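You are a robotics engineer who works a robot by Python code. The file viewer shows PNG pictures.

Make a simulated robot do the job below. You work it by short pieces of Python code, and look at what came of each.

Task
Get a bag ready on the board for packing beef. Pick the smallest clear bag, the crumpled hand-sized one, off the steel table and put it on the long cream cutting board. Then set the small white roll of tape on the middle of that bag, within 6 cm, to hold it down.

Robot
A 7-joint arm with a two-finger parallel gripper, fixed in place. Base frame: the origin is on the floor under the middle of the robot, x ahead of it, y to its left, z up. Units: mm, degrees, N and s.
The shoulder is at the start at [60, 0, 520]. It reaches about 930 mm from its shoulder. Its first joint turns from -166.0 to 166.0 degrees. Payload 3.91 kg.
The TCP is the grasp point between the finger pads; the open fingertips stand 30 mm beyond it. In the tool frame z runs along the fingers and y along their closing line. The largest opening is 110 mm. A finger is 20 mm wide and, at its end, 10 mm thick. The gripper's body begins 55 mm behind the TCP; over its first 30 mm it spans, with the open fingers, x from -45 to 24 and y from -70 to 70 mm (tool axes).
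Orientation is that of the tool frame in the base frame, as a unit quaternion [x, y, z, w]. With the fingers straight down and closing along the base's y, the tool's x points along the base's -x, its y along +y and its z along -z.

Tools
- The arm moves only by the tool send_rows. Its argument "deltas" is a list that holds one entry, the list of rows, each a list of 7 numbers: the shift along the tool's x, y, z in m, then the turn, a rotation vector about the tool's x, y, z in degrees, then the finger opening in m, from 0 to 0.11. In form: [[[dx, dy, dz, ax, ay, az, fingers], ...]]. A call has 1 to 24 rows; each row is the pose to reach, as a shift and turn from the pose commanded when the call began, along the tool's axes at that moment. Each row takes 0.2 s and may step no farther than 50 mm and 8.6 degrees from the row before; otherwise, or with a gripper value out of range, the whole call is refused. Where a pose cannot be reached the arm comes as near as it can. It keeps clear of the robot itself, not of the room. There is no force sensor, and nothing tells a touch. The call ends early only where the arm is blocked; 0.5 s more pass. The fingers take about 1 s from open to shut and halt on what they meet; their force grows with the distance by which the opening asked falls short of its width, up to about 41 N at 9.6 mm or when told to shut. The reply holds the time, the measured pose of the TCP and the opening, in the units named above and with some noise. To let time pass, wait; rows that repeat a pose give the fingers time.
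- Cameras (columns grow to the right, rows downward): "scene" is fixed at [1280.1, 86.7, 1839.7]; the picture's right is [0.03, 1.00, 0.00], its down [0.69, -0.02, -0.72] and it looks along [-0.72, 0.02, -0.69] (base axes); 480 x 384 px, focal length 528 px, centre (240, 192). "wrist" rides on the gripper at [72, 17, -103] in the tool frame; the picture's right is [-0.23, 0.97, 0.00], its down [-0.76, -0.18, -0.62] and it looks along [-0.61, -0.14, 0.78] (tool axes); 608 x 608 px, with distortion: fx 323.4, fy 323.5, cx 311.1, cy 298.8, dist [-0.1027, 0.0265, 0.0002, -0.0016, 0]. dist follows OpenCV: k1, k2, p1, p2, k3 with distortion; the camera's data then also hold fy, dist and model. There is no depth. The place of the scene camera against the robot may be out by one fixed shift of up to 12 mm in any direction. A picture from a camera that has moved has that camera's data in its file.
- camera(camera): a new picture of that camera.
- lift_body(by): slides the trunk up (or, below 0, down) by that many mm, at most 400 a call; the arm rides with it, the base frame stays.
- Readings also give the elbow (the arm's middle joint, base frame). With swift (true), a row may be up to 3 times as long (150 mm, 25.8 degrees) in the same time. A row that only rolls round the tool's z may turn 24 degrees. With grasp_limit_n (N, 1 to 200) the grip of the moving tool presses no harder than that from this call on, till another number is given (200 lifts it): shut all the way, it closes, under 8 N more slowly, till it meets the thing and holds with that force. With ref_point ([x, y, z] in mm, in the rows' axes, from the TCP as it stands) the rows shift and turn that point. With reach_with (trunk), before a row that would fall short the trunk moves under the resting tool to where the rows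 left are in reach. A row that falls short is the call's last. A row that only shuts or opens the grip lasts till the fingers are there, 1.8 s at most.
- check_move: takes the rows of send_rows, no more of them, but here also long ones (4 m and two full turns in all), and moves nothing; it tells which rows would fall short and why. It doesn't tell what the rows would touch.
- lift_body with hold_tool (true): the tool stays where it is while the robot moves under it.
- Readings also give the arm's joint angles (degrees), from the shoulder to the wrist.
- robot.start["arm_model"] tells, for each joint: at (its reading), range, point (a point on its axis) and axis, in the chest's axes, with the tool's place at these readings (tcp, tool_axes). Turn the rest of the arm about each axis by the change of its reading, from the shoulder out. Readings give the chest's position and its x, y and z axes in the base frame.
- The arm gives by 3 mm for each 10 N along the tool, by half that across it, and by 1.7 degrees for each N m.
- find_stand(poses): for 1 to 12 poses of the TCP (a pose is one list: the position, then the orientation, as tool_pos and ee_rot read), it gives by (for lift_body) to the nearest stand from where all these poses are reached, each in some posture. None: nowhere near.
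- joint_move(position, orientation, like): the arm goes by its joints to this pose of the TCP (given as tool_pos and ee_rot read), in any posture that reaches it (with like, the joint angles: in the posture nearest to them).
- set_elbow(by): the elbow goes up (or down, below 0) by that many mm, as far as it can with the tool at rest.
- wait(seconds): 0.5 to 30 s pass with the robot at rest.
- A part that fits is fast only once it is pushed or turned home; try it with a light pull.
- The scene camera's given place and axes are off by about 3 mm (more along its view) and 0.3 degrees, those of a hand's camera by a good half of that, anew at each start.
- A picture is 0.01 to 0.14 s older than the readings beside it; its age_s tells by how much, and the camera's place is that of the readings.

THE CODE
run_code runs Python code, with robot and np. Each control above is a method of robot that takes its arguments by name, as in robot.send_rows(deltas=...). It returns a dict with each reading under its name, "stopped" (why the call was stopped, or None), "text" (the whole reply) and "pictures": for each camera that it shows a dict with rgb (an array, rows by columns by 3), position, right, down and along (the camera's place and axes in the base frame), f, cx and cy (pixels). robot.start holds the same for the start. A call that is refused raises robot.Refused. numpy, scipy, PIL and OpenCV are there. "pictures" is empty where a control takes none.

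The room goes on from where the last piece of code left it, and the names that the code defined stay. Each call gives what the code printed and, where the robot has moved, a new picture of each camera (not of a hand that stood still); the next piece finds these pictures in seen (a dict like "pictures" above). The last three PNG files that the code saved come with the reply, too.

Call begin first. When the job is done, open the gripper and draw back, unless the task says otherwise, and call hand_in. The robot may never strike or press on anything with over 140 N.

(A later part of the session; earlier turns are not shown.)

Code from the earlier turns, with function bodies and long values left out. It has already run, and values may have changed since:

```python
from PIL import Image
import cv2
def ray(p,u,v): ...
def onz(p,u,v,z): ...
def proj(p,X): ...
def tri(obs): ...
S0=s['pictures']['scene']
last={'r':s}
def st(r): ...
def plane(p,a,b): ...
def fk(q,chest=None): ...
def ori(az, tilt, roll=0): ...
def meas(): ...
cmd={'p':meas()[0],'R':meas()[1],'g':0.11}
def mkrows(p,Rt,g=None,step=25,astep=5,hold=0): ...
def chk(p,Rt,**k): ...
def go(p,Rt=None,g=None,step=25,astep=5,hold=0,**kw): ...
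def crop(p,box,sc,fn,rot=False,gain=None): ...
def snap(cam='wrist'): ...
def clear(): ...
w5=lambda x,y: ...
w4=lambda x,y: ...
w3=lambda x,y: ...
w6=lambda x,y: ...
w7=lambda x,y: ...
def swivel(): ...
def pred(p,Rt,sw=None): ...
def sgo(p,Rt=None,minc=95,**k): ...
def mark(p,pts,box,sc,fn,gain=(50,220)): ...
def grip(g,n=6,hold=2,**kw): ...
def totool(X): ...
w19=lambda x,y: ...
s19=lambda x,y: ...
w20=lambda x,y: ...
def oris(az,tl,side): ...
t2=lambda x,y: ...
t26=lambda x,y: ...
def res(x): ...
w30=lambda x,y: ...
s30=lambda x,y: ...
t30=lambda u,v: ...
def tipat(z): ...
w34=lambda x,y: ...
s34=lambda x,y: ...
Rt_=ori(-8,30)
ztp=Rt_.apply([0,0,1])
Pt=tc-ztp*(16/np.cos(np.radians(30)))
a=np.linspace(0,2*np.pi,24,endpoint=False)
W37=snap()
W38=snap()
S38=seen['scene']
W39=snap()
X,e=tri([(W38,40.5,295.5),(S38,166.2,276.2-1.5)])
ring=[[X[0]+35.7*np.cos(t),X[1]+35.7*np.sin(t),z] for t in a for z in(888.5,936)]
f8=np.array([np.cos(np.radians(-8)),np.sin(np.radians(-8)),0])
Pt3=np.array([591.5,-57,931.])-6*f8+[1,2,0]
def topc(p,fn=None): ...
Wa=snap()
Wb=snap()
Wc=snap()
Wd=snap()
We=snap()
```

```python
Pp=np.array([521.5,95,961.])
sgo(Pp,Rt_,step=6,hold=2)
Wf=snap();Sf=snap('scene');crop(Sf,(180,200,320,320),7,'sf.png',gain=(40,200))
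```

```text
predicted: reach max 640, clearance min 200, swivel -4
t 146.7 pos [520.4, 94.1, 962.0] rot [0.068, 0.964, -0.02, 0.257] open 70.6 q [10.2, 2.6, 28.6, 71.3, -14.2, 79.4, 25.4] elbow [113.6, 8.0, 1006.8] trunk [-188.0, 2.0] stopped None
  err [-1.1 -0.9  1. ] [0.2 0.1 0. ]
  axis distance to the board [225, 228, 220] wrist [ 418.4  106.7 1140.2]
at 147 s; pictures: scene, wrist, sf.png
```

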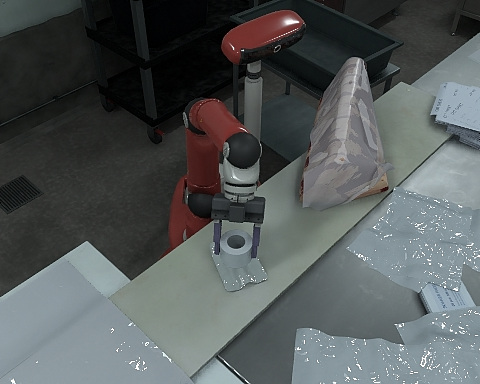

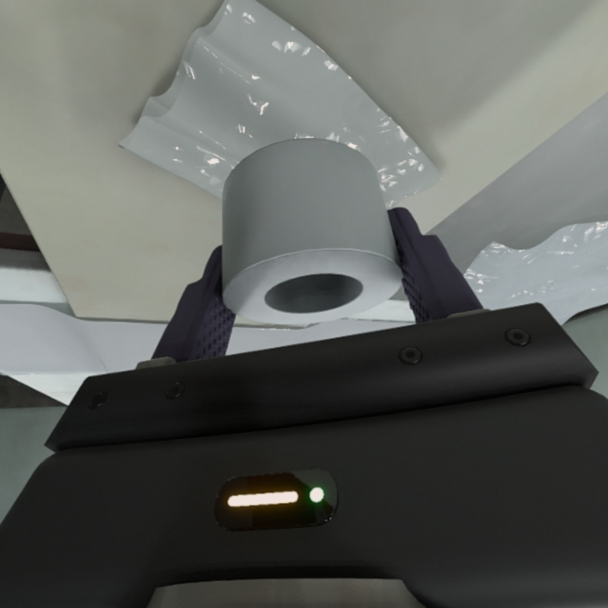

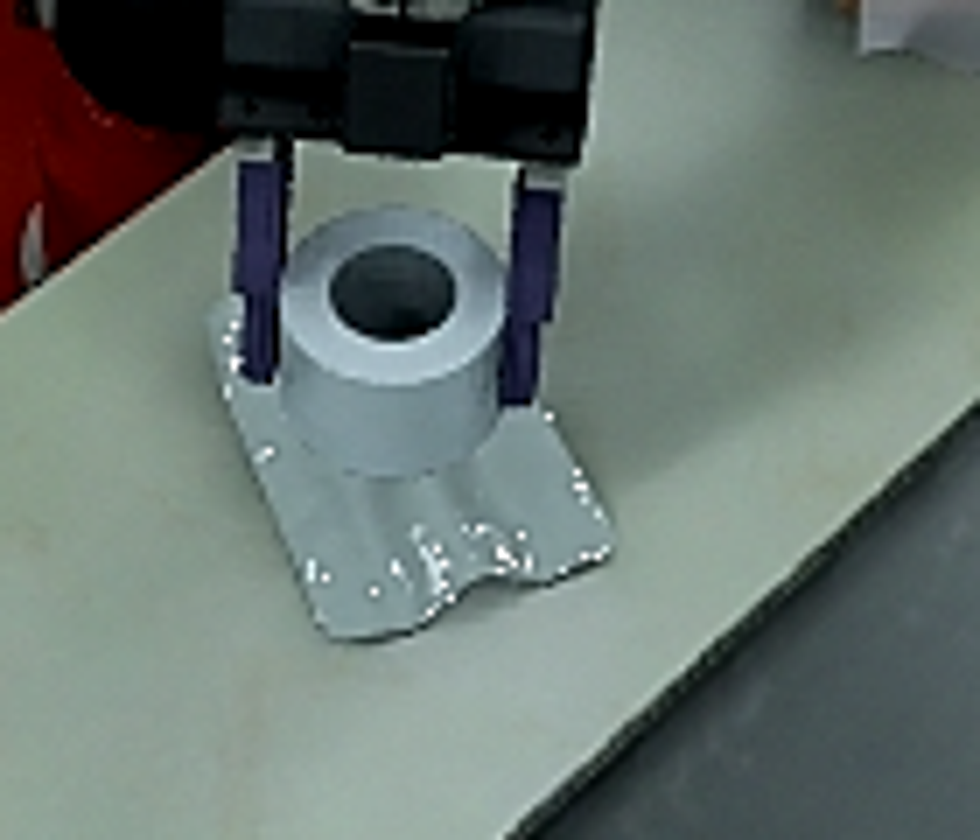

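```python
for z in (942,937,934,932):
    r=sgo([521.5,95,z],Rt_,step=3,hold=2)
    if r['tool_pos'][2]-z>3: break
Wg=snap();Sg=snap('scene');crop(Sg,(180,200,320,320),7,'sg.png',gain=(40,200))
```

```text
predicted: reach max 627, clearance min 193, swivel -2
t 148.6 pos [520.9, 94.8, 944.6] rot [0.069, 0.964, -0.021, 0.257] open 70.6 q [10.6, 1.5, 28.2, 75.4, -13.6, 76.2, 25.7] elbow [106.6, 11.4, 1004.7] trunk [-188.0, 2.0] stopped None
  err [-0.6 -0.2  2.6] [0.4 0.1 0.1]
  axis distance to the board [228, 226, 212] wrist [ 418.9  106.7 1123.3]
  predicted: reach max 613, clearance min 191, swivel -1
t 149.5 pos [520.8, 94.1, 938.1] rot [0.069, 0.964, -0.021, 0.257] open 70.6 q [10.7, 1.0, 28.0, 76.9, -13.3, 75.1, 25.7] elbow [104.2, 9.8, 1005.3] trunk [-188.0, 2.0] stopped None
  err [-0.7 -0.9  1.1] [0.4 0.1 0.1]
  axis distance to the board [230, 225, 210] wrist [ 418.1  106.6 1117.6]
  predicted: reach max 609, clearance min 189, swivel -1
t 150.2 pos [521.3, 94.6, 936.2] rot [0.068, 0.964, -0.02, 0.257] open 70.6 q [10.7, 1.1, 28.0, 77.3, -13.4, 74.7, 25.8] elbow [104.2, 9.8, 1005.3] trunk [-188.0, 2.0] stopped None
  err [-0.2 -0.4  2.2] [0.2 0.1 0. ]
  axis distance to the board [230, 224, 208] wrist [ 419.7  106.7 1114.7]
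  predicted: reach max 607, clearance min 188, swivel -1
t 150.9 pos [521.3, 93.8, 932.7] rot [0.069, 0.963, -0.021, 0.258] open 70.6 q [10.8, 0.9, 27.9, 77.8, -13.2, 74.3, 25.6] elbow [103.4, 9.3, 1006.5] trunk [-188.0, 2.0] stopped None
  err [-0.2 -1.2  0.7] [ 0.4 -0.   0.1]
  axis distance to the board [230, 224, 207] wrist [ 419.3  106.1 1113. ]
at 151 s; pictures: scene, wrist, sg.png
```

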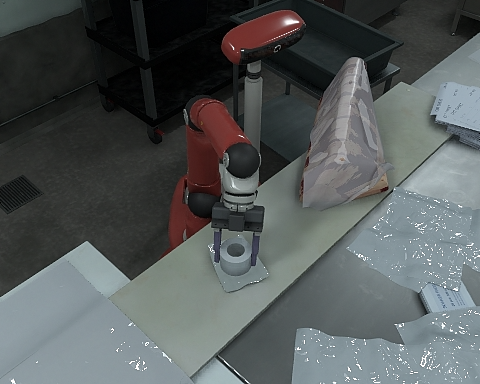

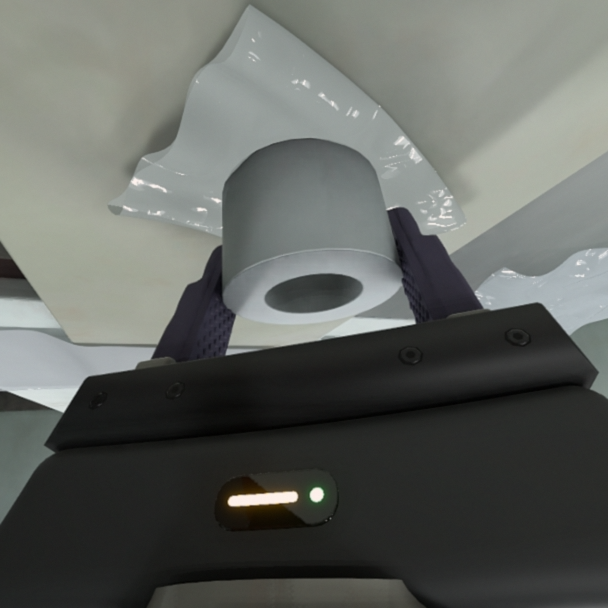

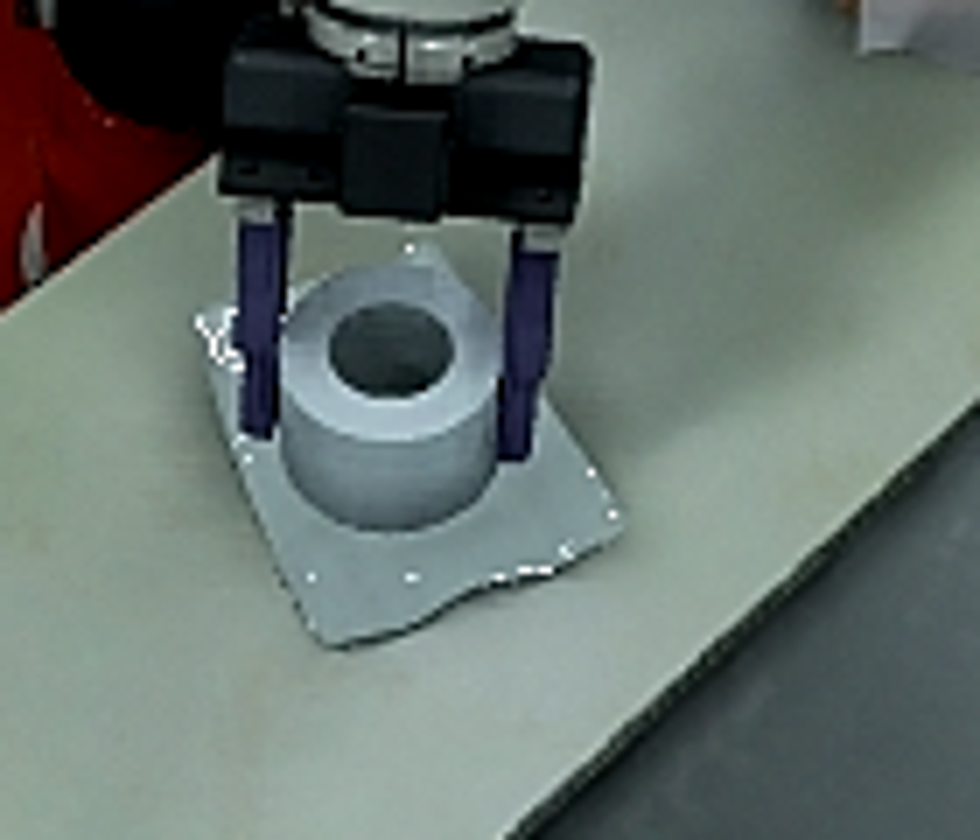

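```python
cmd['g']=0.066
grip(0.092,n=5,hold=3)
Wh=snap();Sh_=snap('scene');crop(Sh_,(180,200,320,320),7,'sh.png',gain=(40,200))
```

```text
t 153.3 pos [520.2, 92.9, 932.4] rot [0.07, 0.963, -0.018, 0.259] open 92.1 q [10.8, 0.7, 27.8, 78.2, -13.0, 73.8, 25.7] elbow [104.0, 9.7, 1004.5] trunk [-188.0, 2.0] stopped None
at 153 s; pictures: scene, wrist, sh.png
```

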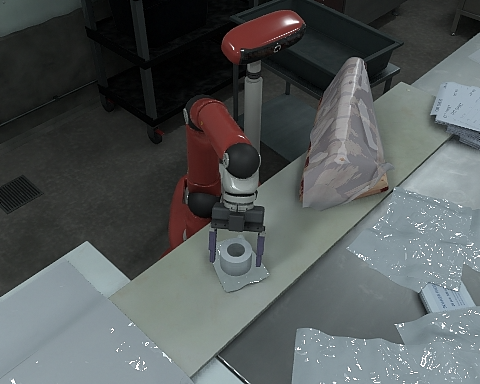

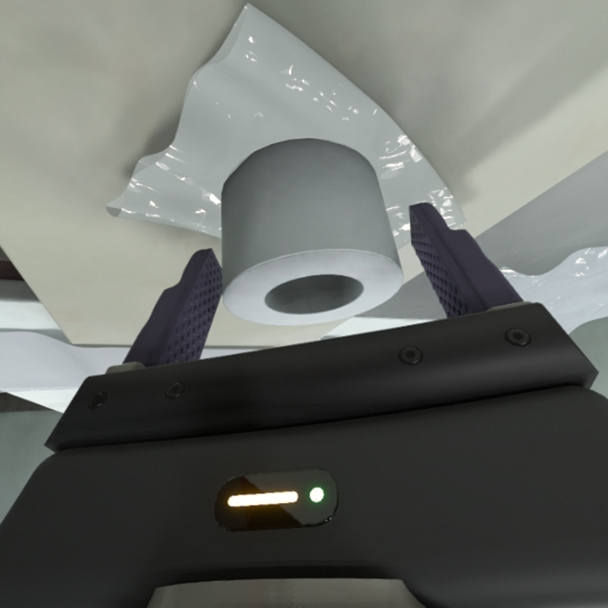

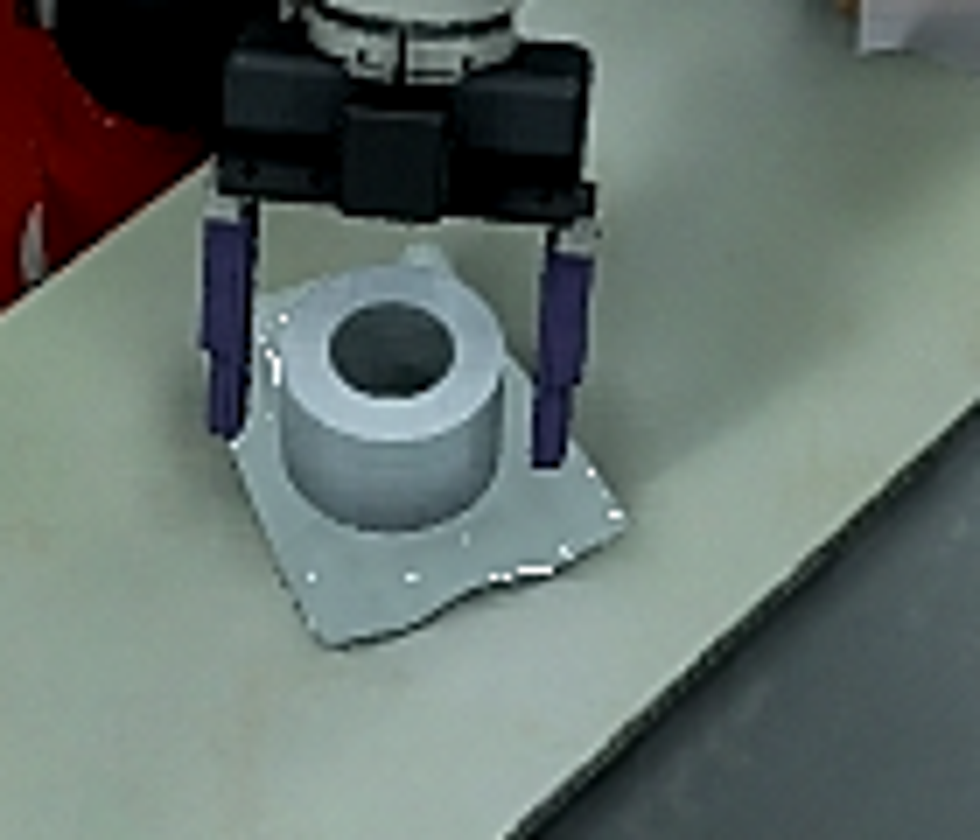

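```python
sgo(np.array([521.5,95,932])-75*ztp+[0,0,8],Rt_,g=0.105,step=8,hold=0)
sgo([450,50,1040],ori(15,27),g=0.11,step=12,astep=4,hold=2)
Wi=snap()
st(robot.wait(seconds=5))
Wj=snap();Sj=snap('scene')
crop(Wj,(200,80,480,340),4,'wj.png',gain=(40,250));crop(Sj,(180,200,320,320),7,'sj.png',gain=(40,200))
d=np.abs(Sj['rgb'].astype(int)-S0['rgb'].astype(int)).max(2)
Image.fromarray(np.clip(d*5,0,255).astype(np.uint8)).resize((960,768)).save('d.png')
```

```text
predicted: reach max 646, clearance min 192, swivel -1
t 155.9 pos [481.7, 99.1, 1005.9] rot [0.069, 0.964, -0.018, 0.258] open 105.0 q [9.2, 0.2, 28.6, 65.6, -13.4, 87.1, 25.1] elbow [95.4, 10.2, 1010.6] trunk [-188.0, 2.0] stopped None
  err [-2.7 -1.1  0.9] [0.  0.  0.2]
  axis distance to the board [232, 245, 247] wrist [ 379.9  110.9 1184.3]
  predicted: reach max 661, clearance min 227, swivel -0
t 157.8 pos [448.4, 48.0, 1039.2] rot [-0.127, 0.964, 0.031, 0.232] open 110.0 q [15.8, -2.4, 18.6, 60.7, 6.3, 94.8, -10.1] elbow [84.4, 6.8, 1011.5] trunk [-188.0, 2.0] stopped None
  err [-1.6 -2.  -0.8] [-0.1 -0.1  0. ]
  axis distance to the board [242, 266, 281] wrist [ 357.    21.3 1222.4]
t 162.8 pos [448.4, 48.1, 1039.2] rot [-0.127, 0.964, 0.031, 0.232] open 110.0 q [15.8, -2.4, 18.7, 60.7, 6.3, 94.8, -10.0] elbow [84.4, 6.8, 1011.5] trunk [-188.0, 2.0] stopped None
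at 163 s; pictures: scene, wrist, wj.png, sj.png, d.png
```

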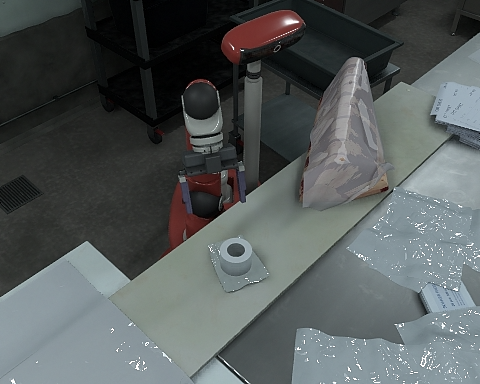

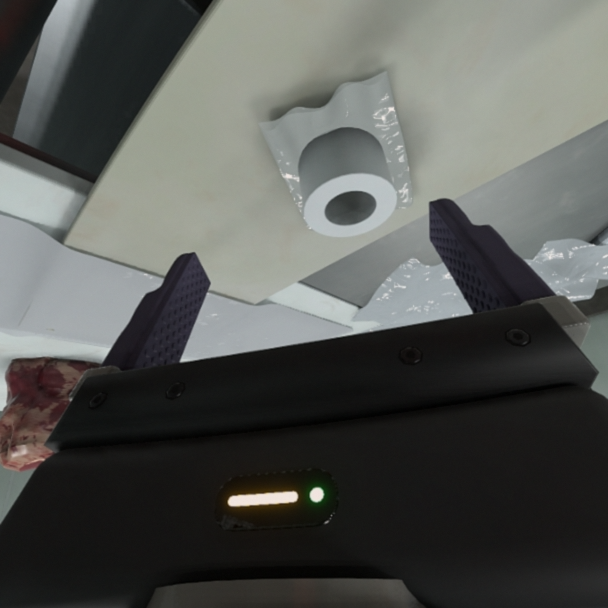

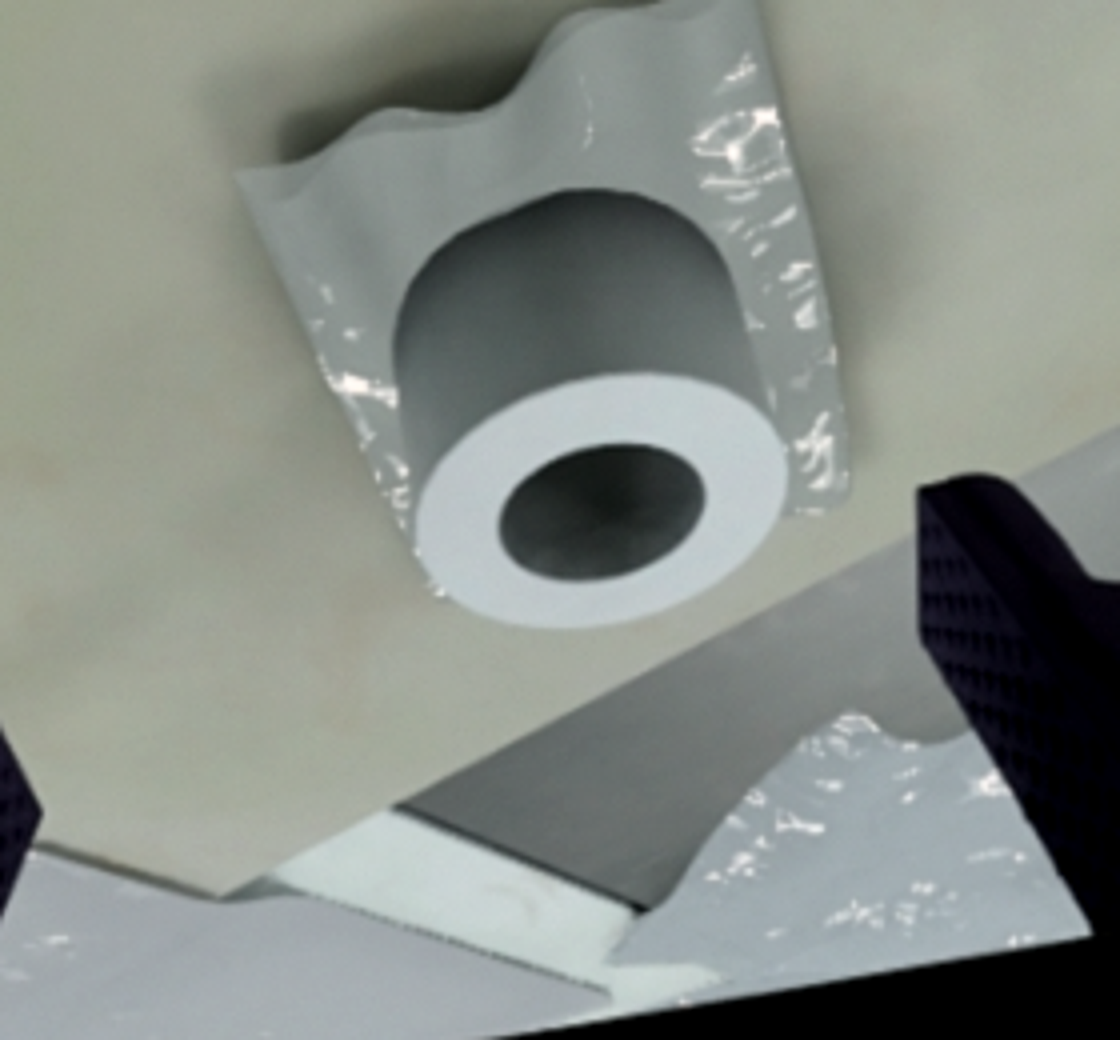

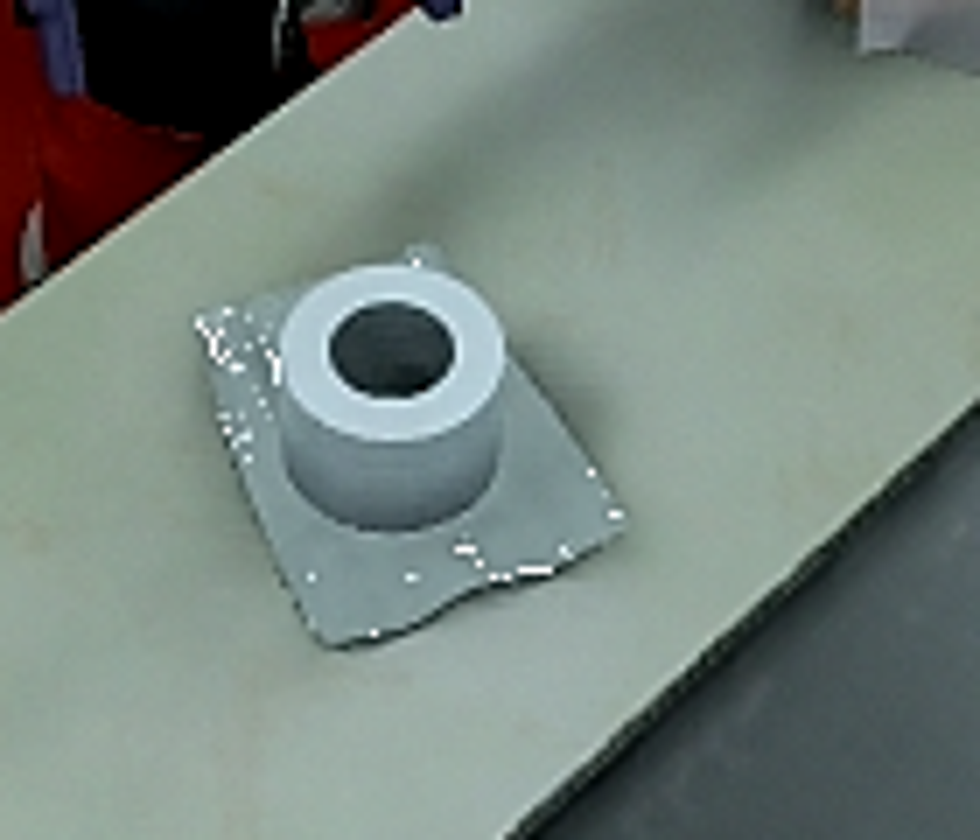

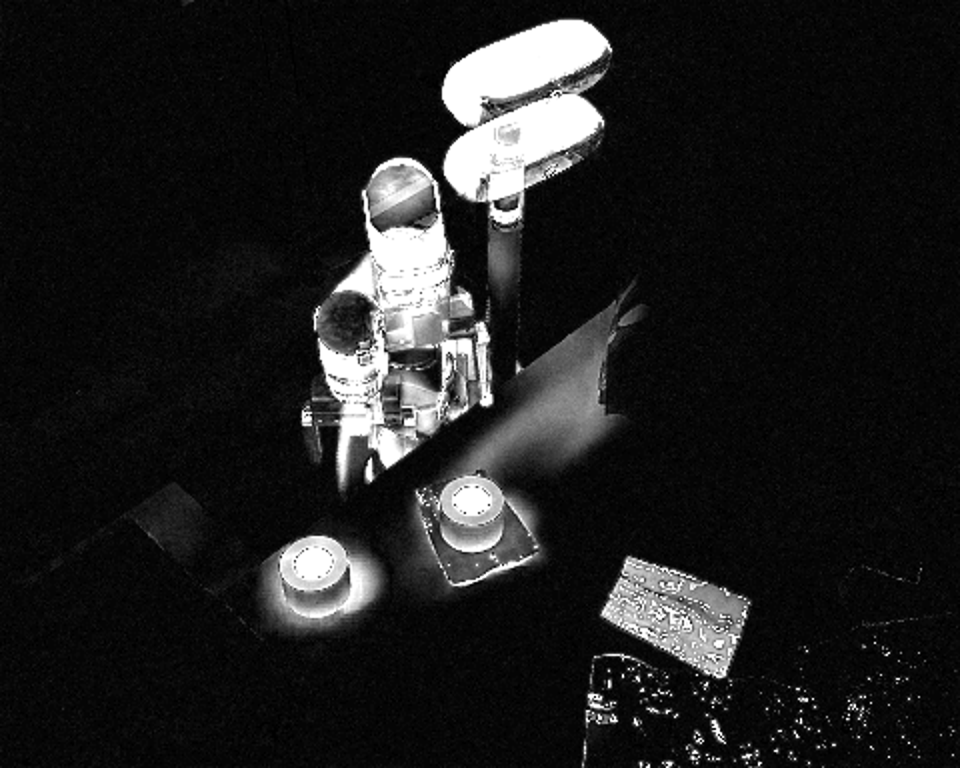

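```python
wj=lambda x,y:(Wj,200+x/4-.5,80+y/4-.5)
sj=lambda x,y:(Sj,180+x/7-.7,200+y/7-1.8)
cs=np.array([tri(v)[0] for v in ([wj(233,172),sj(192,315)],[(Wj,387,70),sj(428,242)],[wj(442,600),sj(332,648)],[wj(848,505),sj(628,527)])])
tp=tri([wj(603,511),sj(392,350)])[0]
print(cs,cs.mean(0),tp,'offset',np.linalg.norm((cs.mean(0)-tp)[:2]),'margins to board edges',(cs[:,0]+cs[:,1]-428).min()/1.414,(801-cs[:,0]-cs[:,1]).min()/1.414)
Image.fromarray(np.hstack([p['rgb'][310:384,280:400] for p in(S0,Sj)])).resize((1440,444),Image.BICUBIC).save('big.png')
```

```text
[[476.7  29.3 900.3]
 [443.1 109.5 897.2]
 [606.5  73.5 893. ]
 [567.4 168.1 899.3]] [523.4  95.1 897.4] [523.9  94.5 936.3] offset 0.6993620993687424 margins to board edges 55.12188726601193 46.30183619105655
at 163 s; pictures: big.png
```

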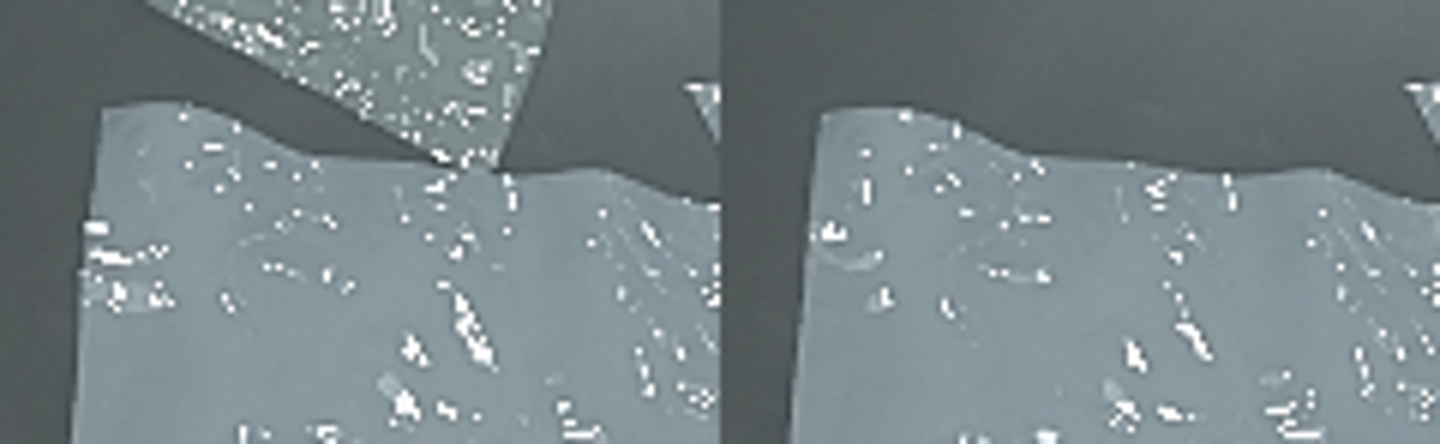

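Request:
hand_in()

```text
Handed in.
```

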